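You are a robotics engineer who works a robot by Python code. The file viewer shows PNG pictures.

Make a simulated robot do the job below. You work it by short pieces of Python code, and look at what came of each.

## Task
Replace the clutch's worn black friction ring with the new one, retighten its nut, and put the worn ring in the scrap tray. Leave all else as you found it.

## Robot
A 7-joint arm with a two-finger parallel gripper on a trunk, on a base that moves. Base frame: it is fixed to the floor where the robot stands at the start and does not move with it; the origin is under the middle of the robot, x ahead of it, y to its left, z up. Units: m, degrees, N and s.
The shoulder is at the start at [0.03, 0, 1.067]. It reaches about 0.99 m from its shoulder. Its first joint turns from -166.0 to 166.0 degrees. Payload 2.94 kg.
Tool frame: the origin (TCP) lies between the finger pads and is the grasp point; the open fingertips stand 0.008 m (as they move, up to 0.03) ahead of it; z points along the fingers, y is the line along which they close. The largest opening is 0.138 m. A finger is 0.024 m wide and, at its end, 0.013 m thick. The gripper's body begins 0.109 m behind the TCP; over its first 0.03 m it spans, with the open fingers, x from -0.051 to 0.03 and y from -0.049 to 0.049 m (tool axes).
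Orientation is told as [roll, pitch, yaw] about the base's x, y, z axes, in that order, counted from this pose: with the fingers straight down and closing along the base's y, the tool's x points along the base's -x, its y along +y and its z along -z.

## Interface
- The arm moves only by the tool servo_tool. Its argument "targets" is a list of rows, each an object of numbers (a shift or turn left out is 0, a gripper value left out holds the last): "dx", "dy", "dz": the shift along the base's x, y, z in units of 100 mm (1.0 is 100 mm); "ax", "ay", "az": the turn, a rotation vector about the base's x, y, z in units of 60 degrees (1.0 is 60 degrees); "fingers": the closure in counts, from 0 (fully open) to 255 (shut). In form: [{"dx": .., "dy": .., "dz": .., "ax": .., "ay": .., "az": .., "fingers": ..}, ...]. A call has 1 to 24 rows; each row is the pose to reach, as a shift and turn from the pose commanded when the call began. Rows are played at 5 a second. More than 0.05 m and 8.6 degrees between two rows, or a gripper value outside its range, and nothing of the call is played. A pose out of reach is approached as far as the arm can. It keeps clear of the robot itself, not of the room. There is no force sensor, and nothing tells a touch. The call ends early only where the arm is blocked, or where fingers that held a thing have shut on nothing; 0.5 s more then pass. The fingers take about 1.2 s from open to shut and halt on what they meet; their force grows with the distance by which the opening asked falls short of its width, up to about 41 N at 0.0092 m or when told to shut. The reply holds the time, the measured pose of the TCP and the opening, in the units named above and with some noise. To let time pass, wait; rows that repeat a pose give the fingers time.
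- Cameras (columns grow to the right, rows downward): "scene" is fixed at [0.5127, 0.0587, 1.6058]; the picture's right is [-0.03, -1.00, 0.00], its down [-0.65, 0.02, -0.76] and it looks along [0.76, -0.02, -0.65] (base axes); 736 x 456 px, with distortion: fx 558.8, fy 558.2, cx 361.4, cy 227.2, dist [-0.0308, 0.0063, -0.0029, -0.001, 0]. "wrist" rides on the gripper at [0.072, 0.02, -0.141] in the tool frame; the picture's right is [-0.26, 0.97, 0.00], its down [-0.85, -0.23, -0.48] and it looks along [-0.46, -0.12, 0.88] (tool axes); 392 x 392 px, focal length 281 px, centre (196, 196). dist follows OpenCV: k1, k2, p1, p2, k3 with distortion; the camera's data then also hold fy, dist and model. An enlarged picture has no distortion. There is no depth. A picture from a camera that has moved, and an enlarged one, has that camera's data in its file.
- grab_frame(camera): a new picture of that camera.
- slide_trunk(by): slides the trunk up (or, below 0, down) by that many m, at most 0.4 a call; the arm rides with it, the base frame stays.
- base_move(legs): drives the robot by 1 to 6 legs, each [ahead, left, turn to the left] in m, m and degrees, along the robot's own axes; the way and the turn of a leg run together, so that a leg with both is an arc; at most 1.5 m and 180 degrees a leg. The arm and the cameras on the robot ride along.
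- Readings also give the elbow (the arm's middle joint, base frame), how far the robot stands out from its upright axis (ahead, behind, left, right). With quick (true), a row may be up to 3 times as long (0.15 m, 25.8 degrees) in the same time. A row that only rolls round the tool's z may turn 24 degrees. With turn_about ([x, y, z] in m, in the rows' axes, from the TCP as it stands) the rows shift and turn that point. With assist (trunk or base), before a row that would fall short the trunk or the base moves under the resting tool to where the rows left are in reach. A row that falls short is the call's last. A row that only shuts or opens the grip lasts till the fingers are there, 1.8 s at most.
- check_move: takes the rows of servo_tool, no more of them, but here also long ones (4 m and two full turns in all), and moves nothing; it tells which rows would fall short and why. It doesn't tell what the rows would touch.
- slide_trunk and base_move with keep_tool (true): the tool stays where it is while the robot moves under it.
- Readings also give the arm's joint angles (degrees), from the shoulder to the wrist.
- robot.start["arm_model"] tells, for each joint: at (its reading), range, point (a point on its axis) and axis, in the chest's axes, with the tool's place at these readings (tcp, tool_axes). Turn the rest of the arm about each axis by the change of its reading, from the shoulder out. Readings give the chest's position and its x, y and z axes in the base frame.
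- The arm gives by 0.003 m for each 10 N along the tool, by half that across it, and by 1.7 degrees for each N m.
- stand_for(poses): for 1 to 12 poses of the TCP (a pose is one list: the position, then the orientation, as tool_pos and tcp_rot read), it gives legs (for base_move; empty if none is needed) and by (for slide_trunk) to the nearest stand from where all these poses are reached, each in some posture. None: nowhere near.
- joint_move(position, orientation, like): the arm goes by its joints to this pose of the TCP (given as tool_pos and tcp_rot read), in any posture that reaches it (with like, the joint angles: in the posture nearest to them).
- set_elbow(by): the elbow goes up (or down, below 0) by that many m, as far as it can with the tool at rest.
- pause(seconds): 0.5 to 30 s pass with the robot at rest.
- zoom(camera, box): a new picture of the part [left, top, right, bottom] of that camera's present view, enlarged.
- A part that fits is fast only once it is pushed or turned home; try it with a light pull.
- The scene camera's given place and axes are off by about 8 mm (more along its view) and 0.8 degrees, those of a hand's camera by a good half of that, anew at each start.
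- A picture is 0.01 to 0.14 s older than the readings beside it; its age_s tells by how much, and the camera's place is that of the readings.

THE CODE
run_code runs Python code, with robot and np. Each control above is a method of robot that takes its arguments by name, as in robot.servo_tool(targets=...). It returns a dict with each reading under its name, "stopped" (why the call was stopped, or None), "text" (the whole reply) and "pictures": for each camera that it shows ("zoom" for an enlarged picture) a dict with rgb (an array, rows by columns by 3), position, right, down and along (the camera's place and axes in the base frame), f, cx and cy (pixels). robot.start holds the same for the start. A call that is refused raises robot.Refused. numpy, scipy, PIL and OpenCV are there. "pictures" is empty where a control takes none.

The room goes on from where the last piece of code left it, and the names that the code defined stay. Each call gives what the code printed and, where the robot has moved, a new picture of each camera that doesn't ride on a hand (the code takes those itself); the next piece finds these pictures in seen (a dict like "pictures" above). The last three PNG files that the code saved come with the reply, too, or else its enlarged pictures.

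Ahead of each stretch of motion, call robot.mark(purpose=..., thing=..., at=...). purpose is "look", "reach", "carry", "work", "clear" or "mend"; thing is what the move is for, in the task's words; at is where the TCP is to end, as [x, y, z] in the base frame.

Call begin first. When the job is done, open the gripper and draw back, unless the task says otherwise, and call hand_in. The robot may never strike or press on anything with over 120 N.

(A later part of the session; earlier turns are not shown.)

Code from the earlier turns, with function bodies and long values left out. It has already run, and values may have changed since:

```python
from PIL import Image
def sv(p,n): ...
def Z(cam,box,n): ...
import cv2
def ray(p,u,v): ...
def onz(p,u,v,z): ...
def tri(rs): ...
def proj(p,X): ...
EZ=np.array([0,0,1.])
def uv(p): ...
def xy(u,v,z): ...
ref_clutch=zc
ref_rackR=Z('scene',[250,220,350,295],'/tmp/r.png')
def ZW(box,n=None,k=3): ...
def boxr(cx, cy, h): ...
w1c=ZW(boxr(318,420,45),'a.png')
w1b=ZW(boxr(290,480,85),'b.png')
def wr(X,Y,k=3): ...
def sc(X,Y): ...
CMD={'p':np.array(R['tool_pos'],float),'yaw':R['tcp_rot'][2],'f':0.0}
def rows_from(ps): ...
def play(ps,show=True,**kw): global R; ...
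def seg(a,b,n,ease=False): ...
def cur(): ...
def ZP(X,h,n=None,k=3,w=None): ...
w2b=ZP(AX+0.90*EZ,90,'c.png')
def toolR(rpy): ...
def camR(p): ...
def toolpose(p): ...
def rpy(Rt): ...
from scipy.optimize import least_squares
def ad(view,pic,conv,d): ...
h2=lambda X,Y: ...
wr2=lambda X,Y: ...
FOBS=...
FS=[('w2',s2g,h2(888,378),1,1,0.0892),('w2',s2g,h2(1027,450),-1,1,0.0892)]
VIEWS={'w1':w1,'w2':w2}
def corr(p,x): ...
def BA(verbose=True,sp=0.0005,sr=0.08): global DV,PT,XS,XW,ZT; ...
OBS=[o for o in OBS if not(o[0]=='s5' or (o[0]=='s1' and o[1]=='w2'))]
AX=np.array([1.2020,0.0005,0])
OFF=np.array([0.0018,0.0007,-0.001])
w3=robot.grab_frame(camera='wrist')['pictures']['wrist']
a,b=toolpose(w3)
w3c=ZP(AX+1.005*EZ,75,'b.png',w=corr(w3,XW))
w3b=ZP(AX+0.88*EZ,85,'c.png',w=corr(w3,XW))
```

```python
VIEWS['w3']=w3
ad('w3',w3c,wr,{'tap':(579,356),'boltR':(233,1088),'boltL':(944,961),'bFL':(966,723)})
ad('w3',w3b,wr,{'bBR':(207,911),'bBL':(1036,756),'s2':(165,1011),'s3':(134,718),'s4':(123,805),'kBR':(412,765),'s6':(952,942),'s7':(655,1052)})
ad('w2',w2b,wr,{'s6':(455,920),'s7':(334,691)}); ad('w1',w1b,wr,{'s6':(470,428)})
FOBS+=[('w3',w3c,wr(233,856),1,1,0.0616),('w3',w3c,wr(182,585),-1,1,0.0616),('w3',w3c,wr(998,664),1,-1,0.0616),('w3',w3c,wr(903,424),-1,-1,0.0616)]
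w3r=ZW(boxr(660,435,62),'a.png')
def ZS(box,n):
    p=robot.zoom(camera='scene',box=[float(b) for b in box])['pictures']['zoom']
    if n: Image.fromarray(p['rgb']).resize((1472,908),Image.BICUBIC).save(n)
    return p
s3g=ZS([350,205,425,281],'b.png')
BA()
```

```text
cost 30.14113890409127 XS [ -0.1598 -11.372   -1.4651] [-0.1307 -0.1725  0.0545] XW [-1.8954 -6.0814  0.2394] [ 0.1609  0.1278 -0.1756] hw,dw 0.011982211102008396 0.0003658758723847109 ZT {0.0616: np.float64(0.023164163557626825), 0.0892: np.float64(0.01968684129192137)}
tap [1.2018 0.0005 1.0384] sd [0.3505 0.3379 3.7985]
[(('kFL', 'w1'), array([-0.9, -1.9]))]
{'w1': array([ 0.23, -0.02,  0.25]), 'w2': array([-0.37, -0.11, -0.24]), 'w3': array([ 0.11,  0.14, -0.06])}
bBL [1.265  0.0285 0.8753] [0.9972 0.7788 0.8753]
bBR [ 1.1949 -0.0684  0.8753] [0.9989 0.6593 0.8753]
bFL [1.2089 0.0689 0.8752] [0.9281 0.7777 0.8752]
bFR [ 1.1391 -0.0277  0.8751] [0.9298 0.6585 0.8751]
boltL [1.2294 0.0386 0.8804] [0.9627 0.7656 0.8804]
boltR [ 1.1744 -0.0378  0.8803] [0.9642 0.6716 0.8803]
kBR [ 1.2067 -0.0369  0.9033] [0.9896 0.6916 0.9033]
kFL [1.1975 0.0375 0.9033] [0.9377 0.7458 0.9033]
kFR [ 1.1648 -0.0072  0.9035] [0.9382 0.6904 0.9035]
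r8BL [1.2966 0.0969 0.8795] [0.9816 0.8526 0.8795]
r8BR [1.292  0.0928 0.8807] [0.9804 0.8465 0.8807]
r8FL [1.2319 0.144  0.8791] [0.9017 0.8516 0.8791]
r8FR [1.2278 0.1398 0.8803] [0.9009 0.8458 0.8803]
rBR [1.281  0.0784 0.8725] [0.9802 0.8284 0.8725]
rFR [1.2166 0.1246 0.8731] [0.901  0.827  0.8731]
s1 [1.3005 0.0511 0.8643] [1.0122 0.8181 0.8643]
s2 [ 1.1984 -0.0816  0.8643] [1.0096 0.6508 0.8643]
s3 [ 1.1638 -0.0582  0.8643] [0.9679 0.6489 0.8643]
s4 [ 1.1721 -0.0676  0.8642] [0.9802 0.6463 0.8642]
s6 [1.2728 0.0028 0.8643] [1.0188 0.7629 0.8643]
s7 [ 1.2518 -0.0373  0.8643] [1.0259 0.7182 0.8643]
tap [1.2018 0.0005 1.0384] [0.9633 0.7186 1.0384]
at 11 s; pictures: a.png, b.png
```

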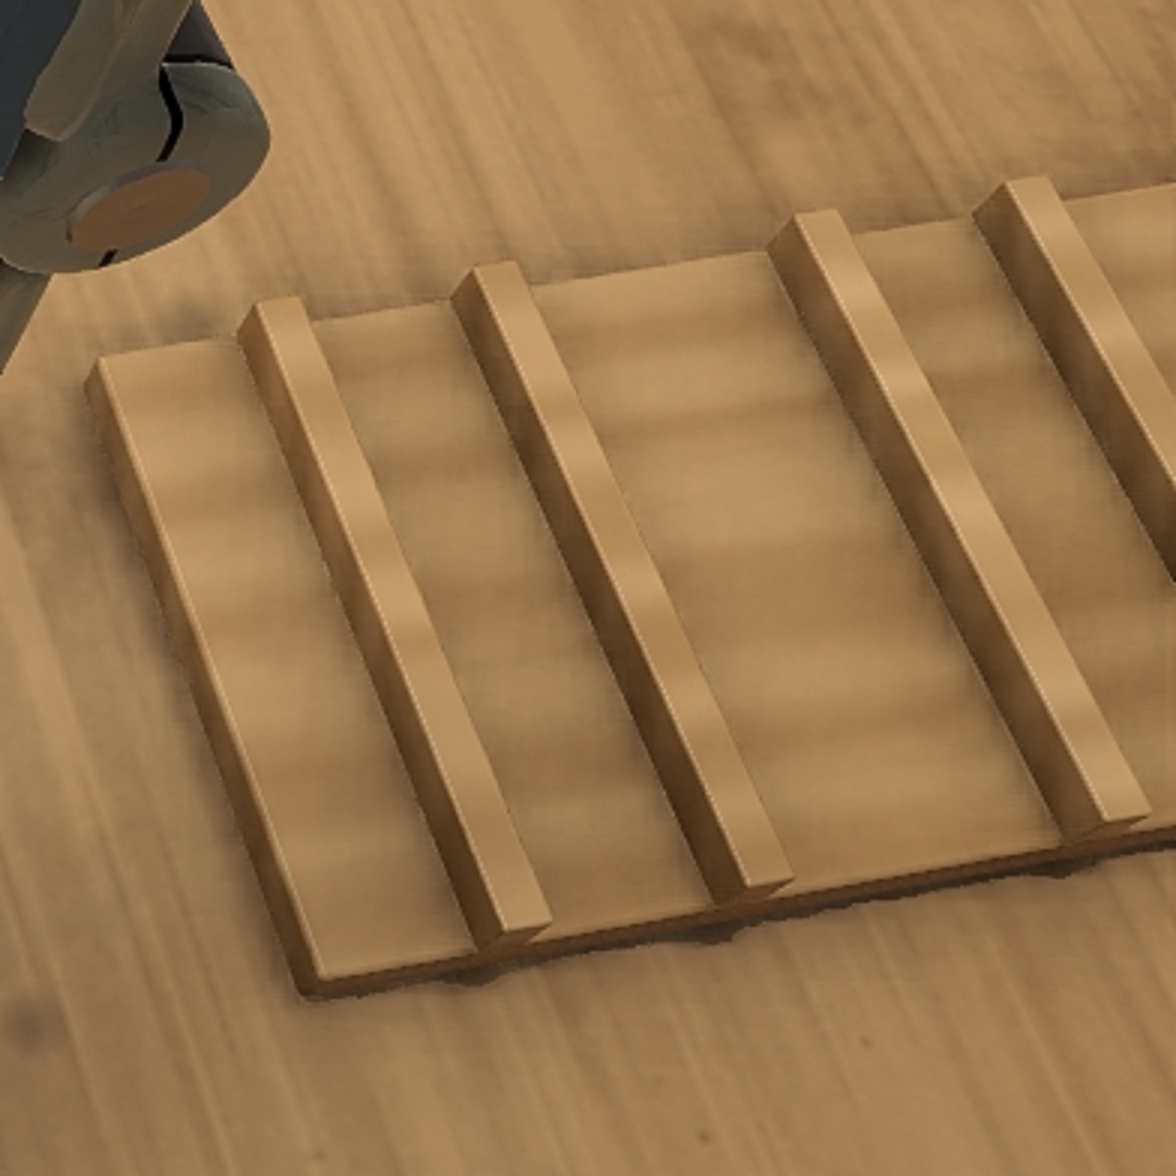

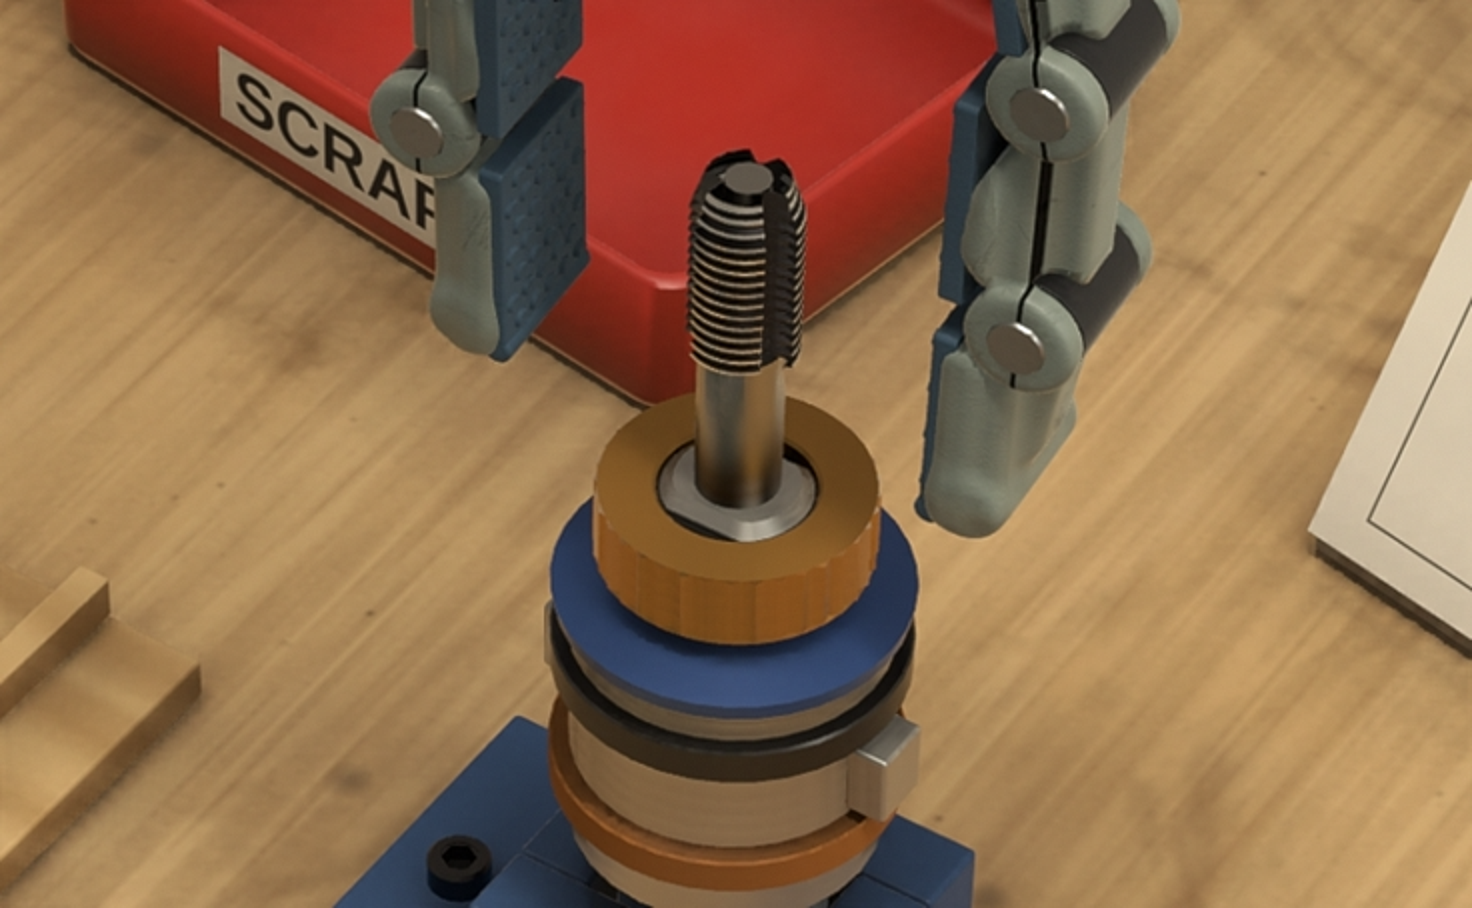

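```python
ad('w3',w3r,wr,{'rFR':(100,359),'rBR':(320,979),'r8FR':(257,303),'r8FL':(299,296),'r8BR':(505,931),'r8BL':(552,923),'r7FR':(473,267),'r7FL':(516,261),'r7BR':(747,887),'r7BL':(793,878),'r6FR':(795,215),'r6FL':(837,209),'r6BR':(1105,823),'r6BL':(1150,814),'r5FR':(1004,182),'r5FL':(1046,175)})
ad('S',ref_rackR,h2,{'r7FR':(698,634),'r7FL':(671,620),'r7BR':(1018,339),'r6FR':(490,524),'r6FL':(464,511),'r6BR':(811,237),'r6BL':(787,225),'r5FR':(353,453),'r5FL':(328,440)})
FS+=[('w3',s3g,h2(588,265),1,-1,0.0616),('w3',s3g,h2(506,360),-1,-1,0.0616),('w3',s3g,h2(916,514),-1,1,0.0616)]
BA()
AX=np.array([*PT['tap'][:2],0])
def cS(p): return corr(p,XS)
def cW(p,v=None): return corr(corr(p,DV[v]) if v else p,XW)
def circ(c,r,n=180):
    t=np.linspace(0,2*np.pi,n);return np.array(c)+r*np.stack([np.cos(t),np.sin(t),0*t],1)
def fitrz(p,pix,r0,z0,ax=None):
    ax=AX if ax is None else ax
    f=lambda x:[np.linalg.norm((onz(p,*q,x[1])-ax)[:2])-x[0] for q in pix]
    s=least_squares(f,[r0,z0],x_scale=0.001);return np.round(s.x*1000,1),np.round(s.fun*1000,2)
c=cS(ref_clutch)
for n,px in {'nut top':[(231,570),(661,575),(446,711)],'nut bot':[(230,662),(659,665),(446,806)],'nut hole':[(323,566),(571,570),(446,652)],
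 'blue top':[(166,705),(718,715),(440,902)],'blue bot':[(167,722),(717,728),(440,915)],'plate bot':[(440,951),(250,885),(640,878)],
 'black top':[(440,974),(200,880),(680,872)],'black bot':[(440,1012),(200,915),(600,975)],'hub bot':[(440,1109),(196,945),(600,1066)],'ring2 top':[(440,1133),(163,945)]}.items():
    print(n,fitrz(c,[sc(*q) for q in px],0.02,0.97))
t=tri([ray(c,*sc(666,990)),ray(cW(w1c,'w1'),*wr(926,655))]);print('lug',t,uv(t[0]-AX))
```

```text
cost 46.53936279991378 XS [ -1.3448 -12.7692  -2.4249] [-0.247  -0.0968  0.1346] XW [-1.7872 -6.4139  0.6189] [ 0.2245  0.0942 -0.1143] hw,dw 0.011970247188353367 0.0005969857649958112 ZT {0.0616: np.float64(0.024622690427198415), 0.0892: np.float64(0.0207114898561025)}
tap [1.2019 0.0004 1.0378] sd [0.3449 0.334  3.7519]
[(('bFL', 'w1'), array([-0.1, -2.1])), (('rFR', 'w1'), array([2. , 1.3])), (('kFL', 'w1'), array([-1.1, -2. ]))]
{'w1': array([ 0.39, -0.11,  0.36]), 'w2': array([-0.42, -0.23, -0.15]), 'w3': array([-0.  ,  0.34, -0.27])}
bBL [1.2652 0.0284 0.874 ] [0.9975 0.7789 0.874 ]
bBR [ 1.1949 -0.0686  0.874 ] [0.999  0.6591 0.874 ]
bFL [1.2091 0.069  0.874 ] [0.9282 0.7779 0.874 ]
bFR [ 1.139  -0.0277  0.8738] [0.9298 0.6585 0.8738]
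boltL [1.2296 0.0385 0.8791] [0.9628 0.7657 0.8791]
boltR [ 1.1744 -0.0379  0.879 ] [0.9642 0.6715 0.879 ]
kBR [ 1.2068 -0.0371  0.9021] [0.9897 0.6915 0.9021]
kFL [1.1977 0.0375 0.9022] [0.9378 0.7459 0.9022]
kFR [ 1.1649 -0.0072  0.9023] [0.9382 0.6904 0.9023]
r5FL [1.2897 0.2237 0.8781] [0.9004 0.9501 0.8781]
r5FR [1.2865 0.2193 0.878 ] [0.9004 0.9447 0.878 ]
r6BL [1.3378 0.1538 0.8782] [0.9807 0.9228 0.8782]
r6BR [1.3348 0.1496 0.878 ] [0.9808 0.9177 0.878 ]
r6FL [1.2733 0.201  0.8781] [0.9008 0.9221 0.8781]
r6FR [1.27   0.1965 0.8782] [0.9008 0.9166 0.8782]
r7BR [1.31   0.1155 0.8779] [0.9813 0.8755 0.8779]
r7FL [1.2486 0.167  0.8778] [0.9013 0.8801 0.8778]
r7FR [1.2453 0.1626 0.8779] [0.9013 0.8746 0.8779]
r8BL [1.2968 0.0969 0.8785] [0.9818 0.8526 0.8785]
r8BR [1.2935 0.0928 0.8781] [0.9816 0.8474 0.8781]
r8FL [1.2323 0.1441 0.878 ] [0.9019 0.852  0.878 ]
r8FR [1.229  0.1401 0.8779] [0.9016 0.8468 0.8779]
rBR [1.2827 0.0783 0.8696] [0.9816 0.8294 0.8696]
rFR [1.2183 0.125  0.8699] [0.9021 0.8283 0.8699]
s1 [1.3009 0.0509 0.8628] [1.0126 0.8183 0.8628]
s2 [ 1.1984 -0.0818  0.8629] [1.0097 0.6505 0.8629]
s3 [ 1.1638 -0.0583  0.8629] [0.9679 0.6487 0.8629]
s4 [ 1.1721 -0.0678  0.8628] [0.9803 0.6461 0.8628]
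s6 [1.273  0.0027 0.8629] [1.0191 0.7629 0.8629]
s7 [ 1.2519 -0.0375  0.8629] [1.0262 0.7181 0.8629]
tap [1.2019 0.0004 1.0378] [0.9634 0.7186 1.0378]
nut top (array([ 20.1, 982.1]), array([ 0.05, -0.04, -0.  ]))
nut bot (array([ 20.2, 970.1]), array([-0.16,  0.14,  0.02]))
nut hole (array([ 58.6, 924. ]), array([ 4.12,  5.02, -9.14]))
blue top (array([ 26.1, 963.4]), array([-0.11,  0.11,  0.01]))
blue bot (array([ 26. , 961.7]), array([-0.16,  0.15,  0.01]))
plate bot (array([ 22.9, 953.8]), array([-0.03,  0.09, -0.07]))
black top (array([ 26. , 953.8]), array([-0.11,  0.49, -0.39]))
black bot (array([ 26.5, 949.6]), array([ 0.14,  0.13, -0.27]))
hub bot (array([ 22.9, 932.5]), array([-0.12, -0.06,  0.18]))
ring2 top (array([ 26. , 932.6]), array([0., 0.]))
lug (array([ 1.1813, -0.0203,  0.9459]), [np.float64(0.00022563093923352236), np.float64(0.00022563093923351675)]) [-0.0041 -0.0289  0.9459]
at 11 s; pictures: none, as the robot has not moved
```

```python
def ov(p,curves,n,k=2,rot=False,crop=None):
    im=cv2.resize(p['rgb'],None,fx=k,fy=k,interpolation=cv2.INTER_CUBIC).copy()
    cols=[(0,255,0),(255,0,255),(0,255,255),(255,255,0),(255,255,255)]
    for i,C in enumerate(curves):
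        for q in proj(p,C)*k:
            cv2.circle(im,(int(round(q[0]-.5)),int(round(q[1]-.5))),1,cols[i%5],-1)
    I=Image.fromarray(im)
    if rot: I=I.rotate(180)
    if crop: I=I.crop(crop)
    I.save(n)
ST=[(.020,.9821),(.020,.9701),(.0112,.9821),(.026,.9634),(.026,.9617),(.023,.9538),(.026,.9538),(.026,.9488),(.023,.9326),(.008,1.030)]
cs=[circ(AX+z*EZ,r_,90) for r_,z in ST]
ov(cS(ref_clutch),cs,'a.png',3,crop=(660,0,1560,1362))
ov(cW(w3c,'w3'),cs,'b.png',3,True)
```

```text
at 11 s; pictures: a.png, b.png
```

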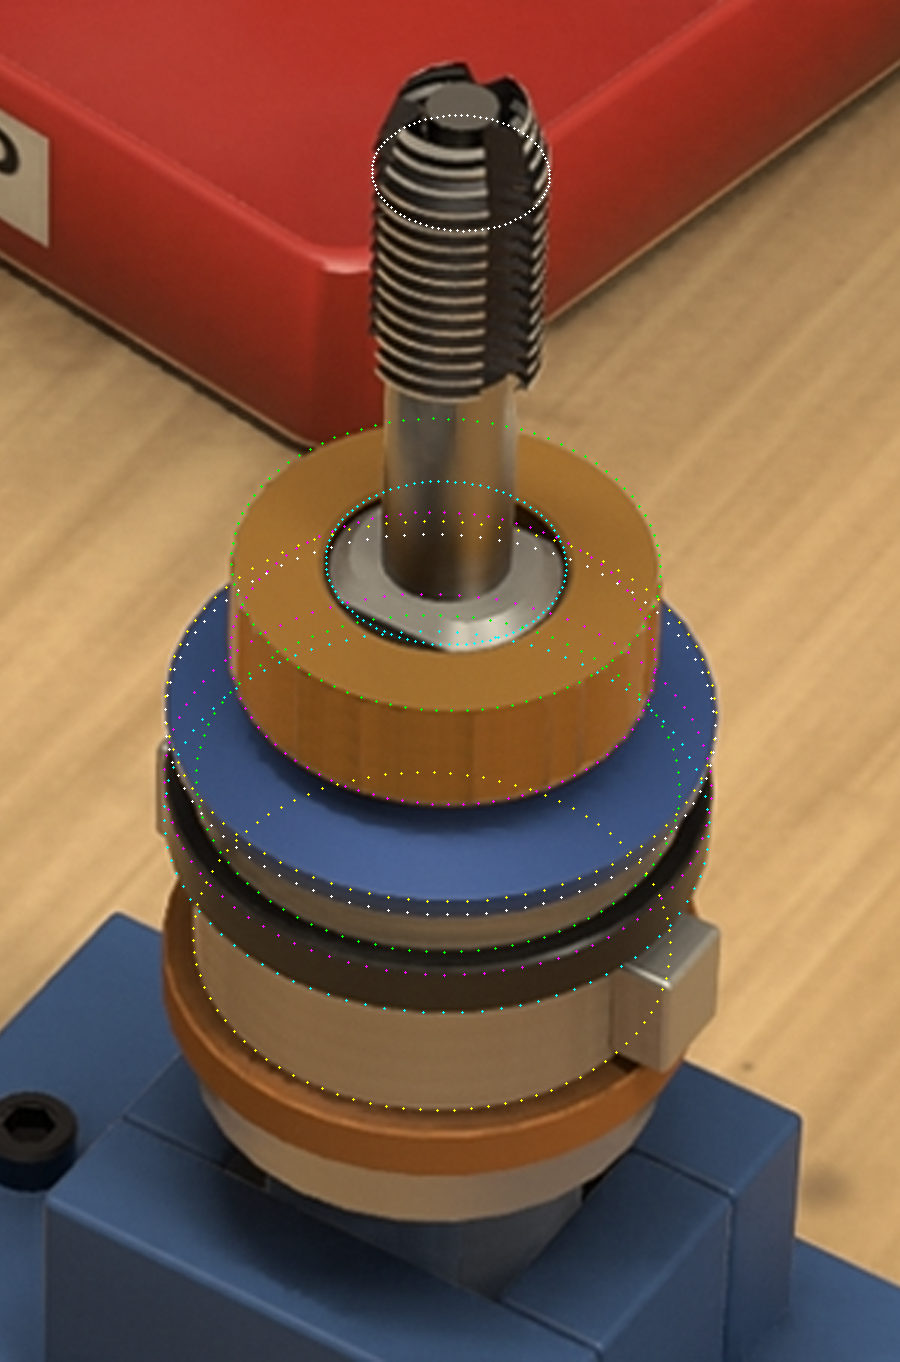

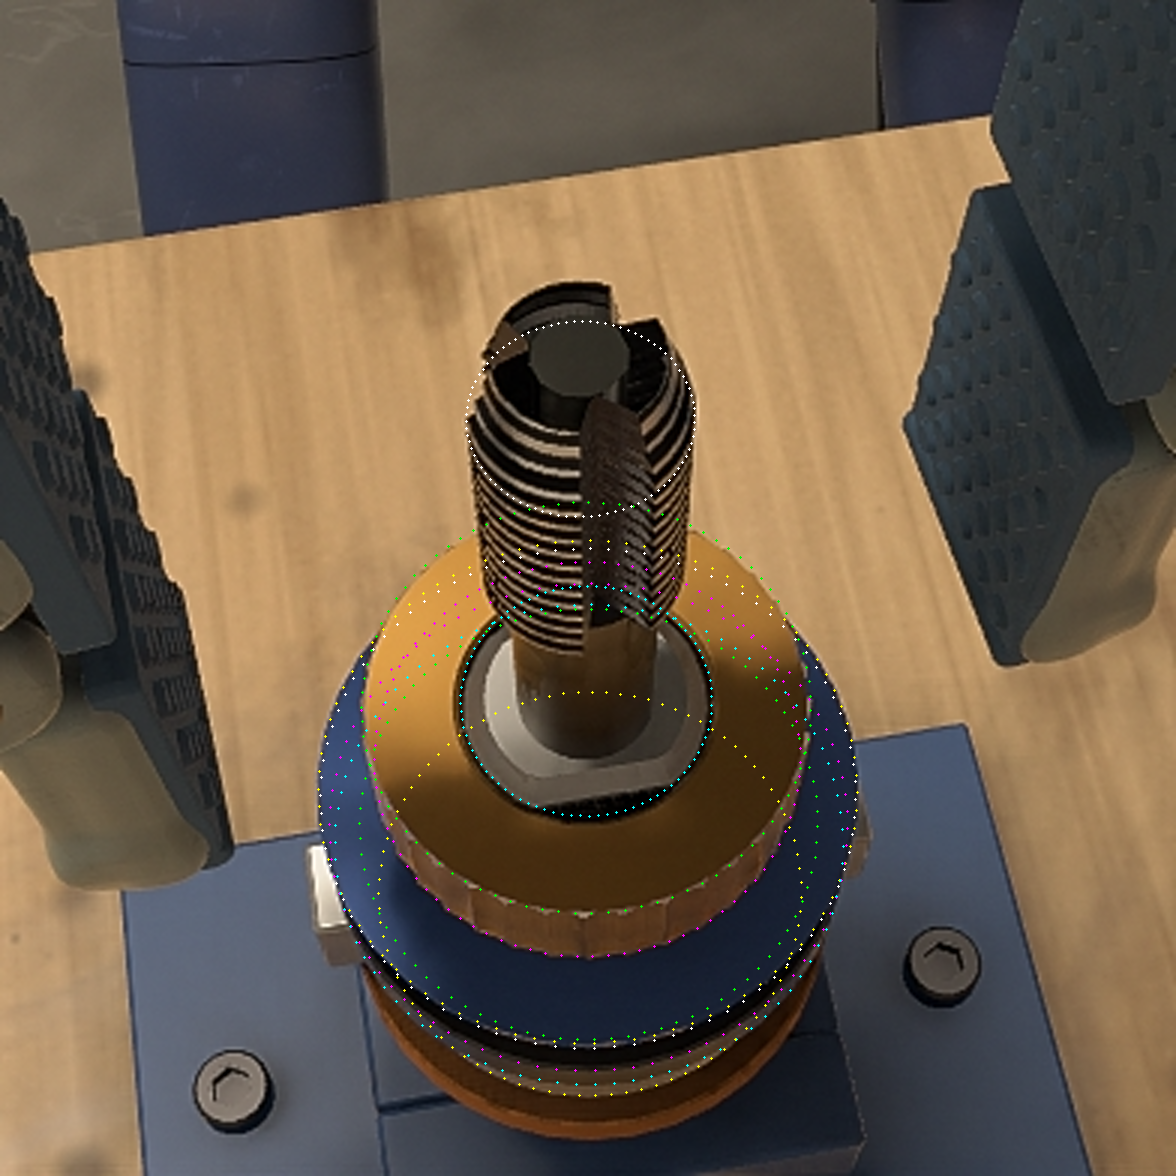

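```python
OFF=np.array([0.0022,0.0002,-0.0016])
def cnt(w): return 255*(1-w/0.1375)
def state(tag=''):
    w=robot.grab_frame(camera='wrist')['pictures']['wrist'];a,b=toolpose(w)
    print(tag,'tcp',a,'rpy',np.round(rpy(b),2),'minus cmd',np.round((a-CMD['p'])*1000,1));return w
g=AX+0.9975*EZ-OFF
robot.mark(purpose='reach',thing='clutch nut',at=[float(x) for x in g+OFF])
play(seg(cur(),(g,-213,cnt(0.052)),4,True)+[(g,-213,205)])
w4=state()
w4c=ZP(AX+0.985*EZ,65,'a.png',w=cW(w4))
s4=ZS([350,214,425,290],'b.png')
```

```text
t 13.2 stopped None pos [1.202, 0.0004, 0.9966] err mm [ 2.3  0.2 -2.5] rot [0.1, -0.1, 147.1] cmdyaw -213 w 0.0396 j [-1.9, 16.5, -11.5, 101.6, 3.6, 62.4, 162.8]
 tcp [1.2043 0.0005 0.9981] rpy [  0.09  -0.09 147.12] minus cmd [ 4.6  0.3 -1. ]
at 13 s; pictures: scene, a.png, b.png
```

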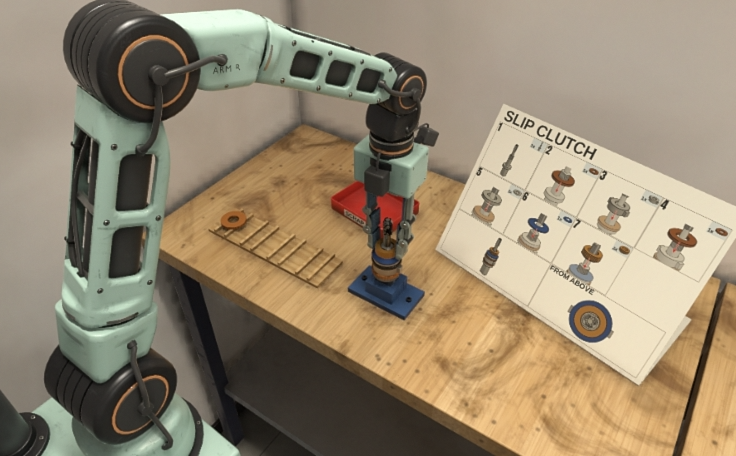

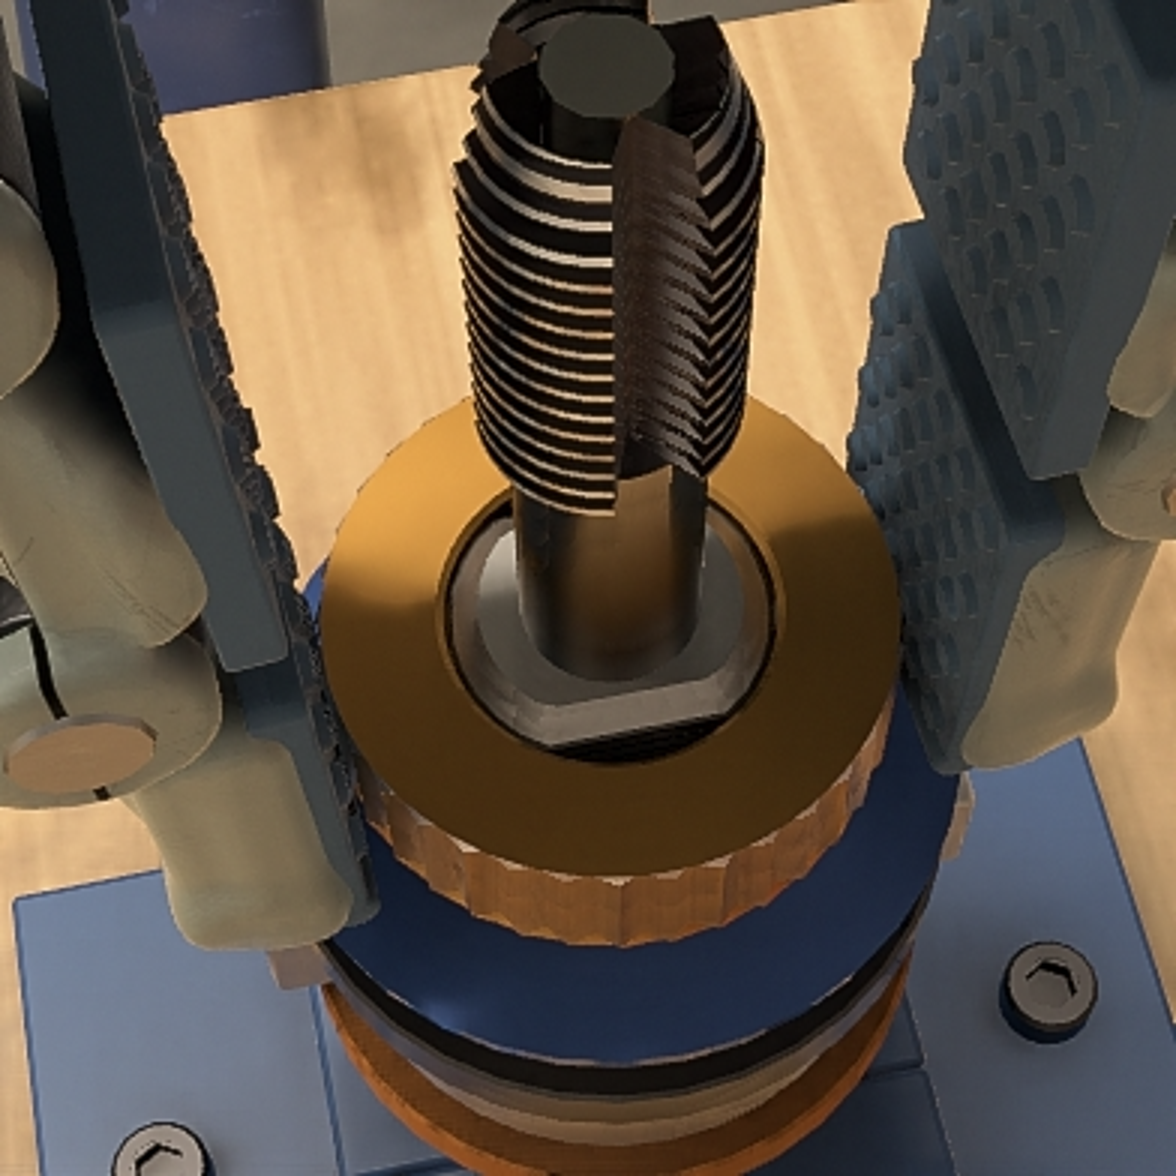

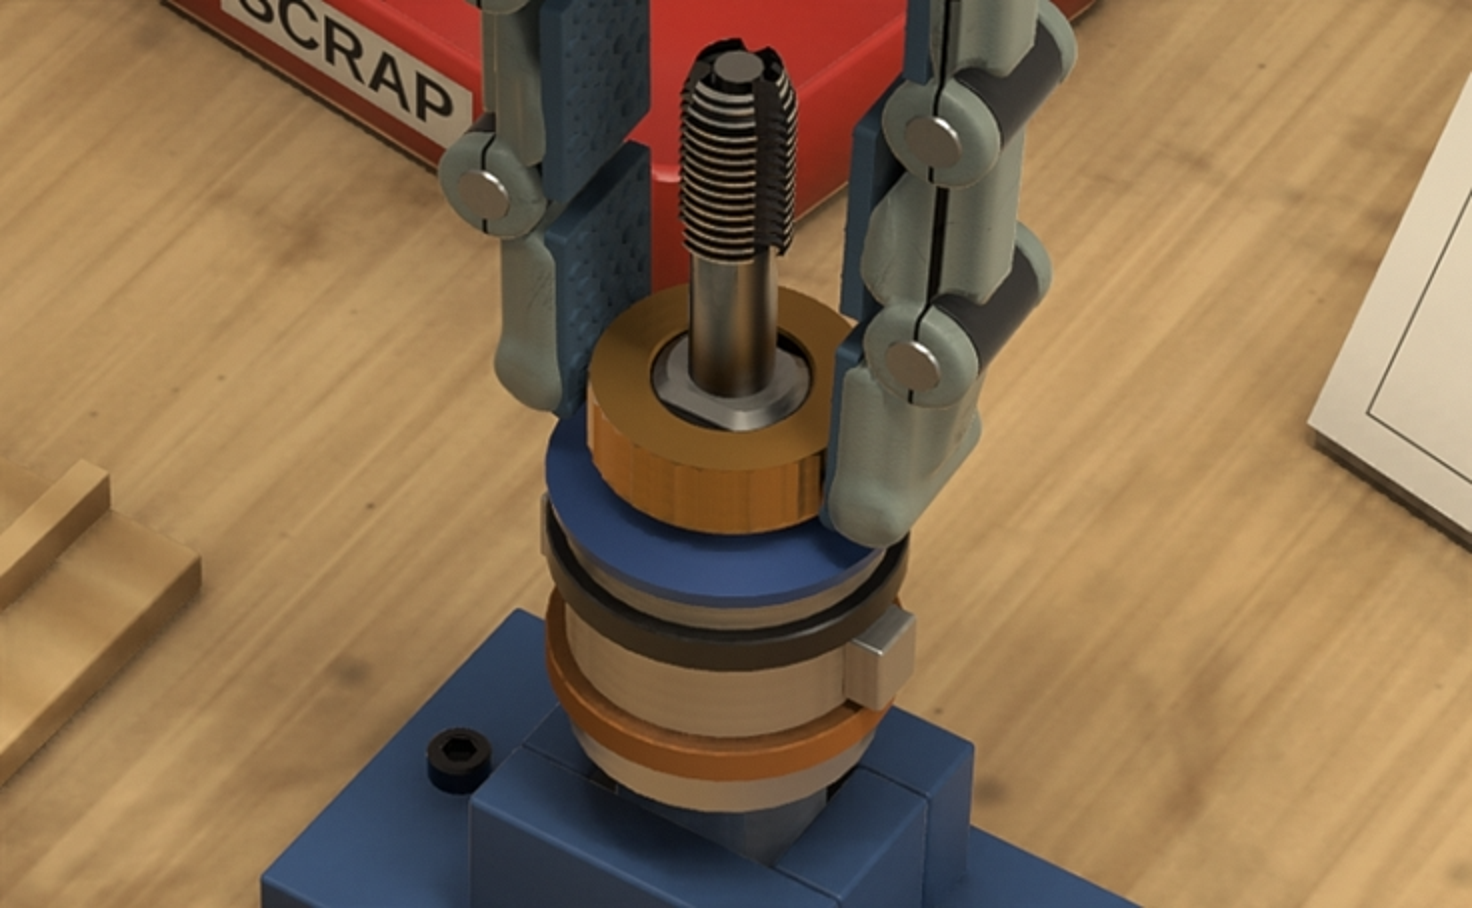

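```python
def locate(obs,sr=0.08):
    p0=obs[0][0]
    def f(x):
        r=[]
        for p,X,q in obs:
            c=corr(corr(p,x),XW); X=PT[X] if isinstance(X,str) else X
            r.append((proj(c,X)[0]-q)/p['f']*np.linalg.norm(X-p['position'])/0.00015)
        return np.concatenate(r+[x[:3]/0.001,x[3:]/np.radians(sr)])
    s=least_squares(f,np.zeros(6),x_scale=0.001);a,b=toolpose(corr(p0,s.x))
    print('located tcp',a,np.round(rpy(b),2),'minus cmd',np.round((a-CMD['p'])*1000,2),'minus axis',np.round((a-AX)[:2]*1000,2),'res',np.round(s.fun[:-6],1));return s.x
d4=locate([(w4c,'tap',wr(606,67)),(w4c,'boltL',wr(1051,985)),(w4c,'bFR',wr(14,900))])
VIEWS['w4']=w4
ad('w4',w4c,wr,{'tap':(606,67),'boltL':(1051,985),'bFR':(14,900)})
FOBS+=[('w4',w4c,wr(380,910),1,1,0.0396),('w4',w4c,wr(936,772),1,-1,0.0396)]
FS+=[('w4',s4,h2(569,418),-1,-1,0.0396),('w4',s4,h2(821,522),-1,1,0.0396)]
BA(False,sp=0.0008)
```

```text
located tcp [ 1.2031 -0.0001  0.9971] [ -0.19  -0.01 147.1 ] minus cmd [ 3.39 -0.32 -2.  ] minus axis [ 1.19 -0.52] res [ 2.7  0.1 -0.9  0.  -1.4 -0.1]
cost 57.667491092860516 XS [ -1.5429 -14.5962   0.4111] [-0.3028 -0.0854  0.1262] XW [-1.386  -6.1287  0.5205] [ 0.1923 -0.0013 -0.145 ] hw,dw 0.011953890343220832 0.00038598955855440606 ZT {0.0396: np.float64(0.024365961536746254), 0.0616: np.float64(0.023624646905525373), 0.0892: np.float64(0.019725316125772625)}
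tap [1.2022 0.0006 1.0388] sd [0.4298 0.4254 3.7558]
[(('bFL', 'w1'), array([-0.1, -2.1])), (('rFR', 'w1'), array([2.1, 1.3])), (('kFL', 'w1'), array([-1.1, -2. ]))]
{'w1': array([ 0.92, -0.12,  0.51]), 'w2': array([-0.37,  0.11, -0.23]), 'w3': array([ 0.45,  0.84, -0.09]), 'w4': array([-1.13, -0.86, -0.33])}
at 13 s; pictures: none, as the robot has not moved
```

```python
AX=np.array([*PT['tap'][:2],0]);ZTAP=PT['tap'][2]
def turn(a,p1,y1,f1=None,lead=(6,14),mx=23.5):
    tot=abs(y1-a[1]);tail=[12]
    n=int(np.ceil((tot-sum(lead)-sum(tail))/mx));st=list(lead)+[(tot-sum(lead)-sum(tail))/n]*n+tail
    ts=np.cumsum(st)/tot
    return [(a[0]*(1-t)+np.array(p1)*t,a[1]*(1-t)+y1*t,a[2] if f1 is None else f1) for t in ts]
robot.mark(purpose='work',thing='clutch nut',at=[float(AX[0]),float(AX[1]),0.9995])
ps=turn(cur(),CMD['p']+np.array([-0.0004,0.0004,0.002]),113)
try: play(ps)
except robot.Refused as e: print(e); play(ps,quick=True)
w5=state()
w5c=ZP(AX+0.985*EZ,70,'a.png',w=cW(w5))
s5=ZS([350,214,425,290],'b.png')
```

```text
t 16.8 stopped None pos [1.1994, 0.0001, 0.9987] err mm [ 0.1 -0.5 -2.4] rot [0.1, 0.2, 113.3] cmdyaw 113.0 w 0.0394 j [40.5, 19.4, 39.9, 102.1, -14.0, 63.3, -148.2]
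 tcp [1.2029 0.0007 1.0007] rpy [  0.17   0.35 113.19] minus cmd [ 3.6  0.2 -0.4]
at 17 s; pictures: scene, a.png, b.png
```

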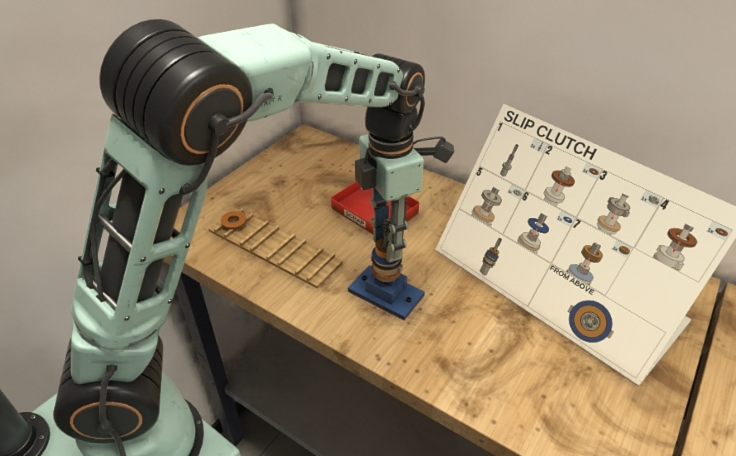

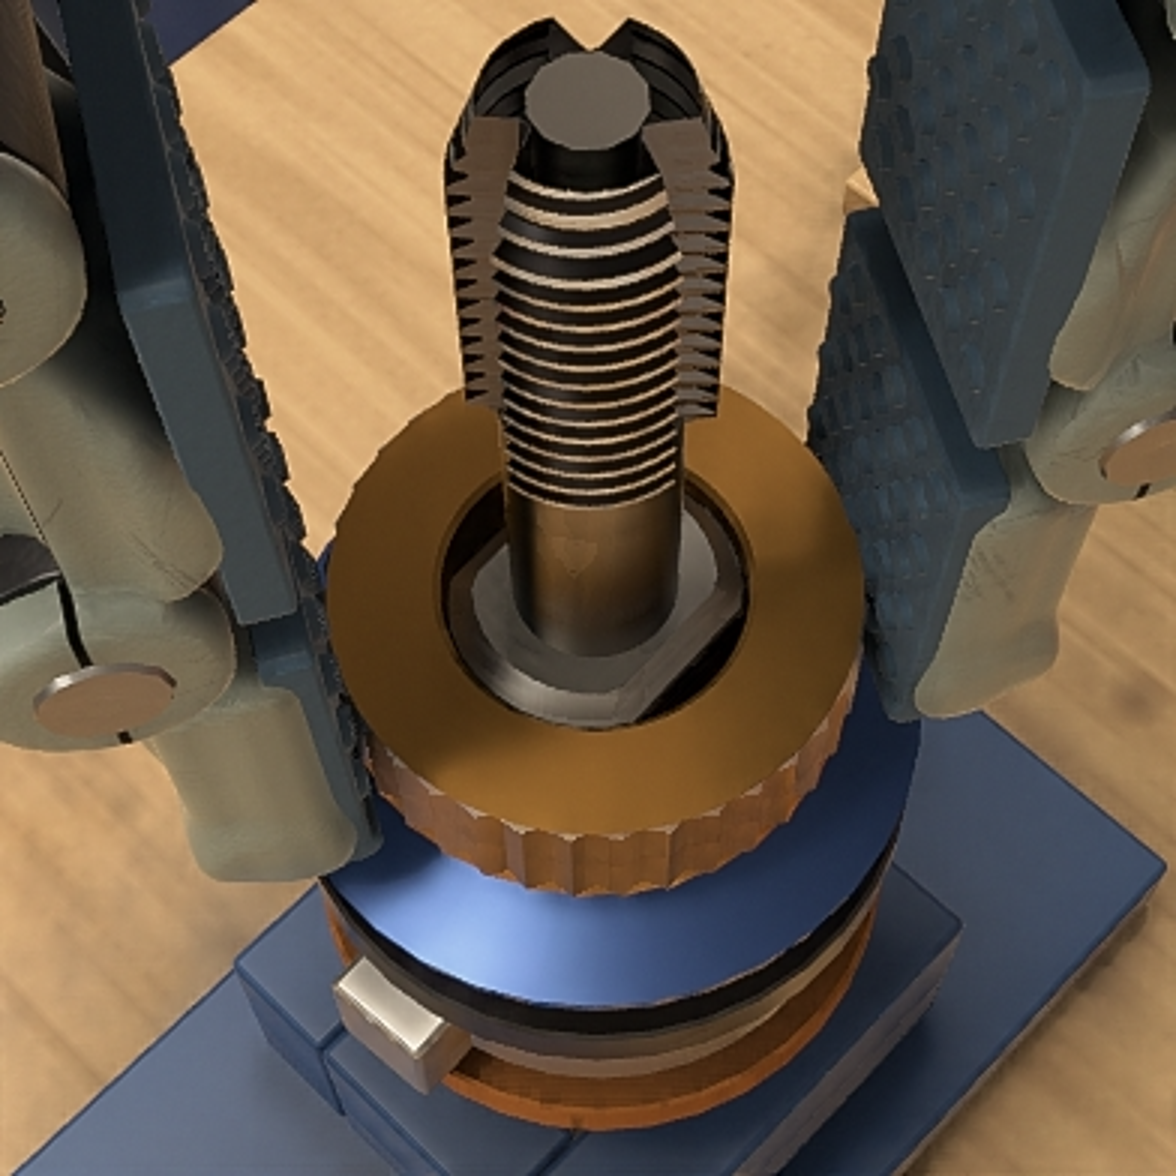

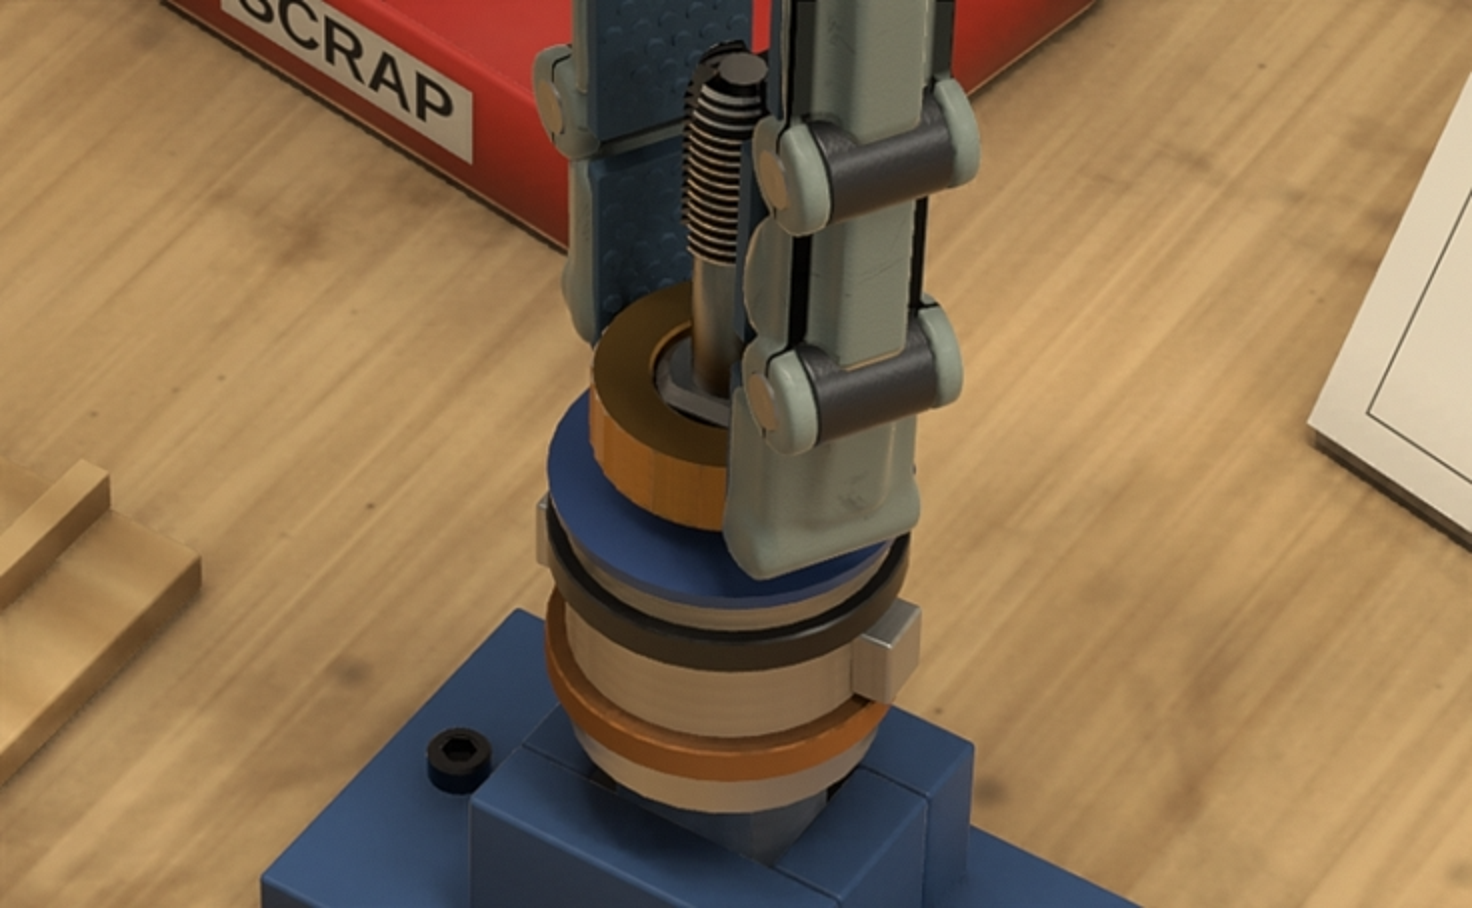

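```python
def nutedge(p,cols=range(330,356),rows=(200,285)):
    im=p['rgb'].astype(float);d=(im[...,0]-im[...,2])/(im.sum(2)+1);out=[]
    for c_ in cols:
        col=d[rows[0]:rows[1],c_];i=np.where((col[:-1]>0.15)&(col[1:]<=0.15))[0]
        if len(i)==0: continue
        i=i[-1];out.append(rows[0]+i+(col[i]-0.15)/(col[i]-col[i+1]))
    return np.mean(out)
def shift(p,q,box):
    x0,y0,x1,y1=box;a=cv2.cvtColor(p['rgb'],cv2.COLOR_RGB2GRAY);b=cv2.cvtColor(q['rgb'],cv2.COLOR_RGB2GRAY);m=14
    A=cv2.resize(a[y0:y1,x0:x1],None,fx=5,fy=5,interpolation=cv2.INTER_CUBIC);B=cv2.resize(b[y0-m:y1+m,x0-m:x1+m],None,fx=5,fy=5,interpolation=cv2.INTER_CUBIC)
    _,v,_,l=cv2.minMaxLoc(cv2.matchTemplate(B,A,cv2.TM_CCOEFF_NORMED));return np.array(l)/5-m,round(v,2)
PXZ=(proj(cS(s4),AX+0.97*EZ)-proj(cS(s4),AX+0.971*EZ))[0,1];print(PXZ)
def rise(p):
    sh=shift(s4,p,(290,295,400,405))
    print('nut rise mm',round((nutedge(s4)-nutedge(p))/PXZ,2),'stack shift px',sh,'rel',round((nutedge(s4)-nutedge(p)+sh[0][1])/PXZ,2))
rise(ref_clutch);rise(s5)
TURNED=326
def stroke(dz,y0=-215,y1=125):
    global TURNED
    a=(CMD['p'].copy(),CMD['yaw'],cnt(0.052))
    play([a]+turn(a,a[0]+dz[0]*EZ,y0,lead=(14,))+[(a[0]+dz[0]*EZ,y0,205)])
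    s=ZS([350,214,425,290],None);rise(s)
    play(turn(cur(),CMD['p']+dz[1]*EZ,y1,lead=(12,)));TURNED+=y1-y0
    s=ZS([350,214,425,290],'b.png');rise(s);print('turned',TURNED);return s
s6=stroke((-0.0007,0.0022))
w6=state();w6c=ZP(AX+0.985*EZ,70,'a.png',w=cW(w6))
```

```text
2.5800588486311824
nut rise mm -0.23 stack shift px (array([2.4, 1.4]), 0.98) rel 0.31
nut rise mm 0.56 stack shift px (array([0.8, 0.4]), 0.98) rel 0.71
t 21.4 stopped None pos [1.1997, -0.0, 0.9999] err mm [ 0.4 -0.6 -0.5] rot [-0.3, 0.1, 144.7] cmdyaw -215 w 0.0394 j [-1.3, 15.9, -11.4, 102.1, 3.9, 62.3, 164.7]
nut rise mm 0.5 stack shift px (array([1.6, 0.8]), 0.99) rel 0.81
t 25.0 stopped None pos [1.1994, 0.0011, 1.0002] err mm [ 0.1  0.5 -2.4] rot [-0.3, 0.0, 125.2] cmdyaw 125.0 w 0.0394 j [42.2, 19.7, 41.8, 101.9, -14.2, 63.9, -160.1]
nut rise mm 1.87 stack shift px (array([1.6, 0.8]), 0.98) rel 2.18
turned 666
 tcp [1.2016 0.0018 1.001 ] rpy [ -0.2    0.02 125.11] minus cmd [ 2.2  1.2 -1.6]
at 25 s; pictures: scene, b.png, a.png
```

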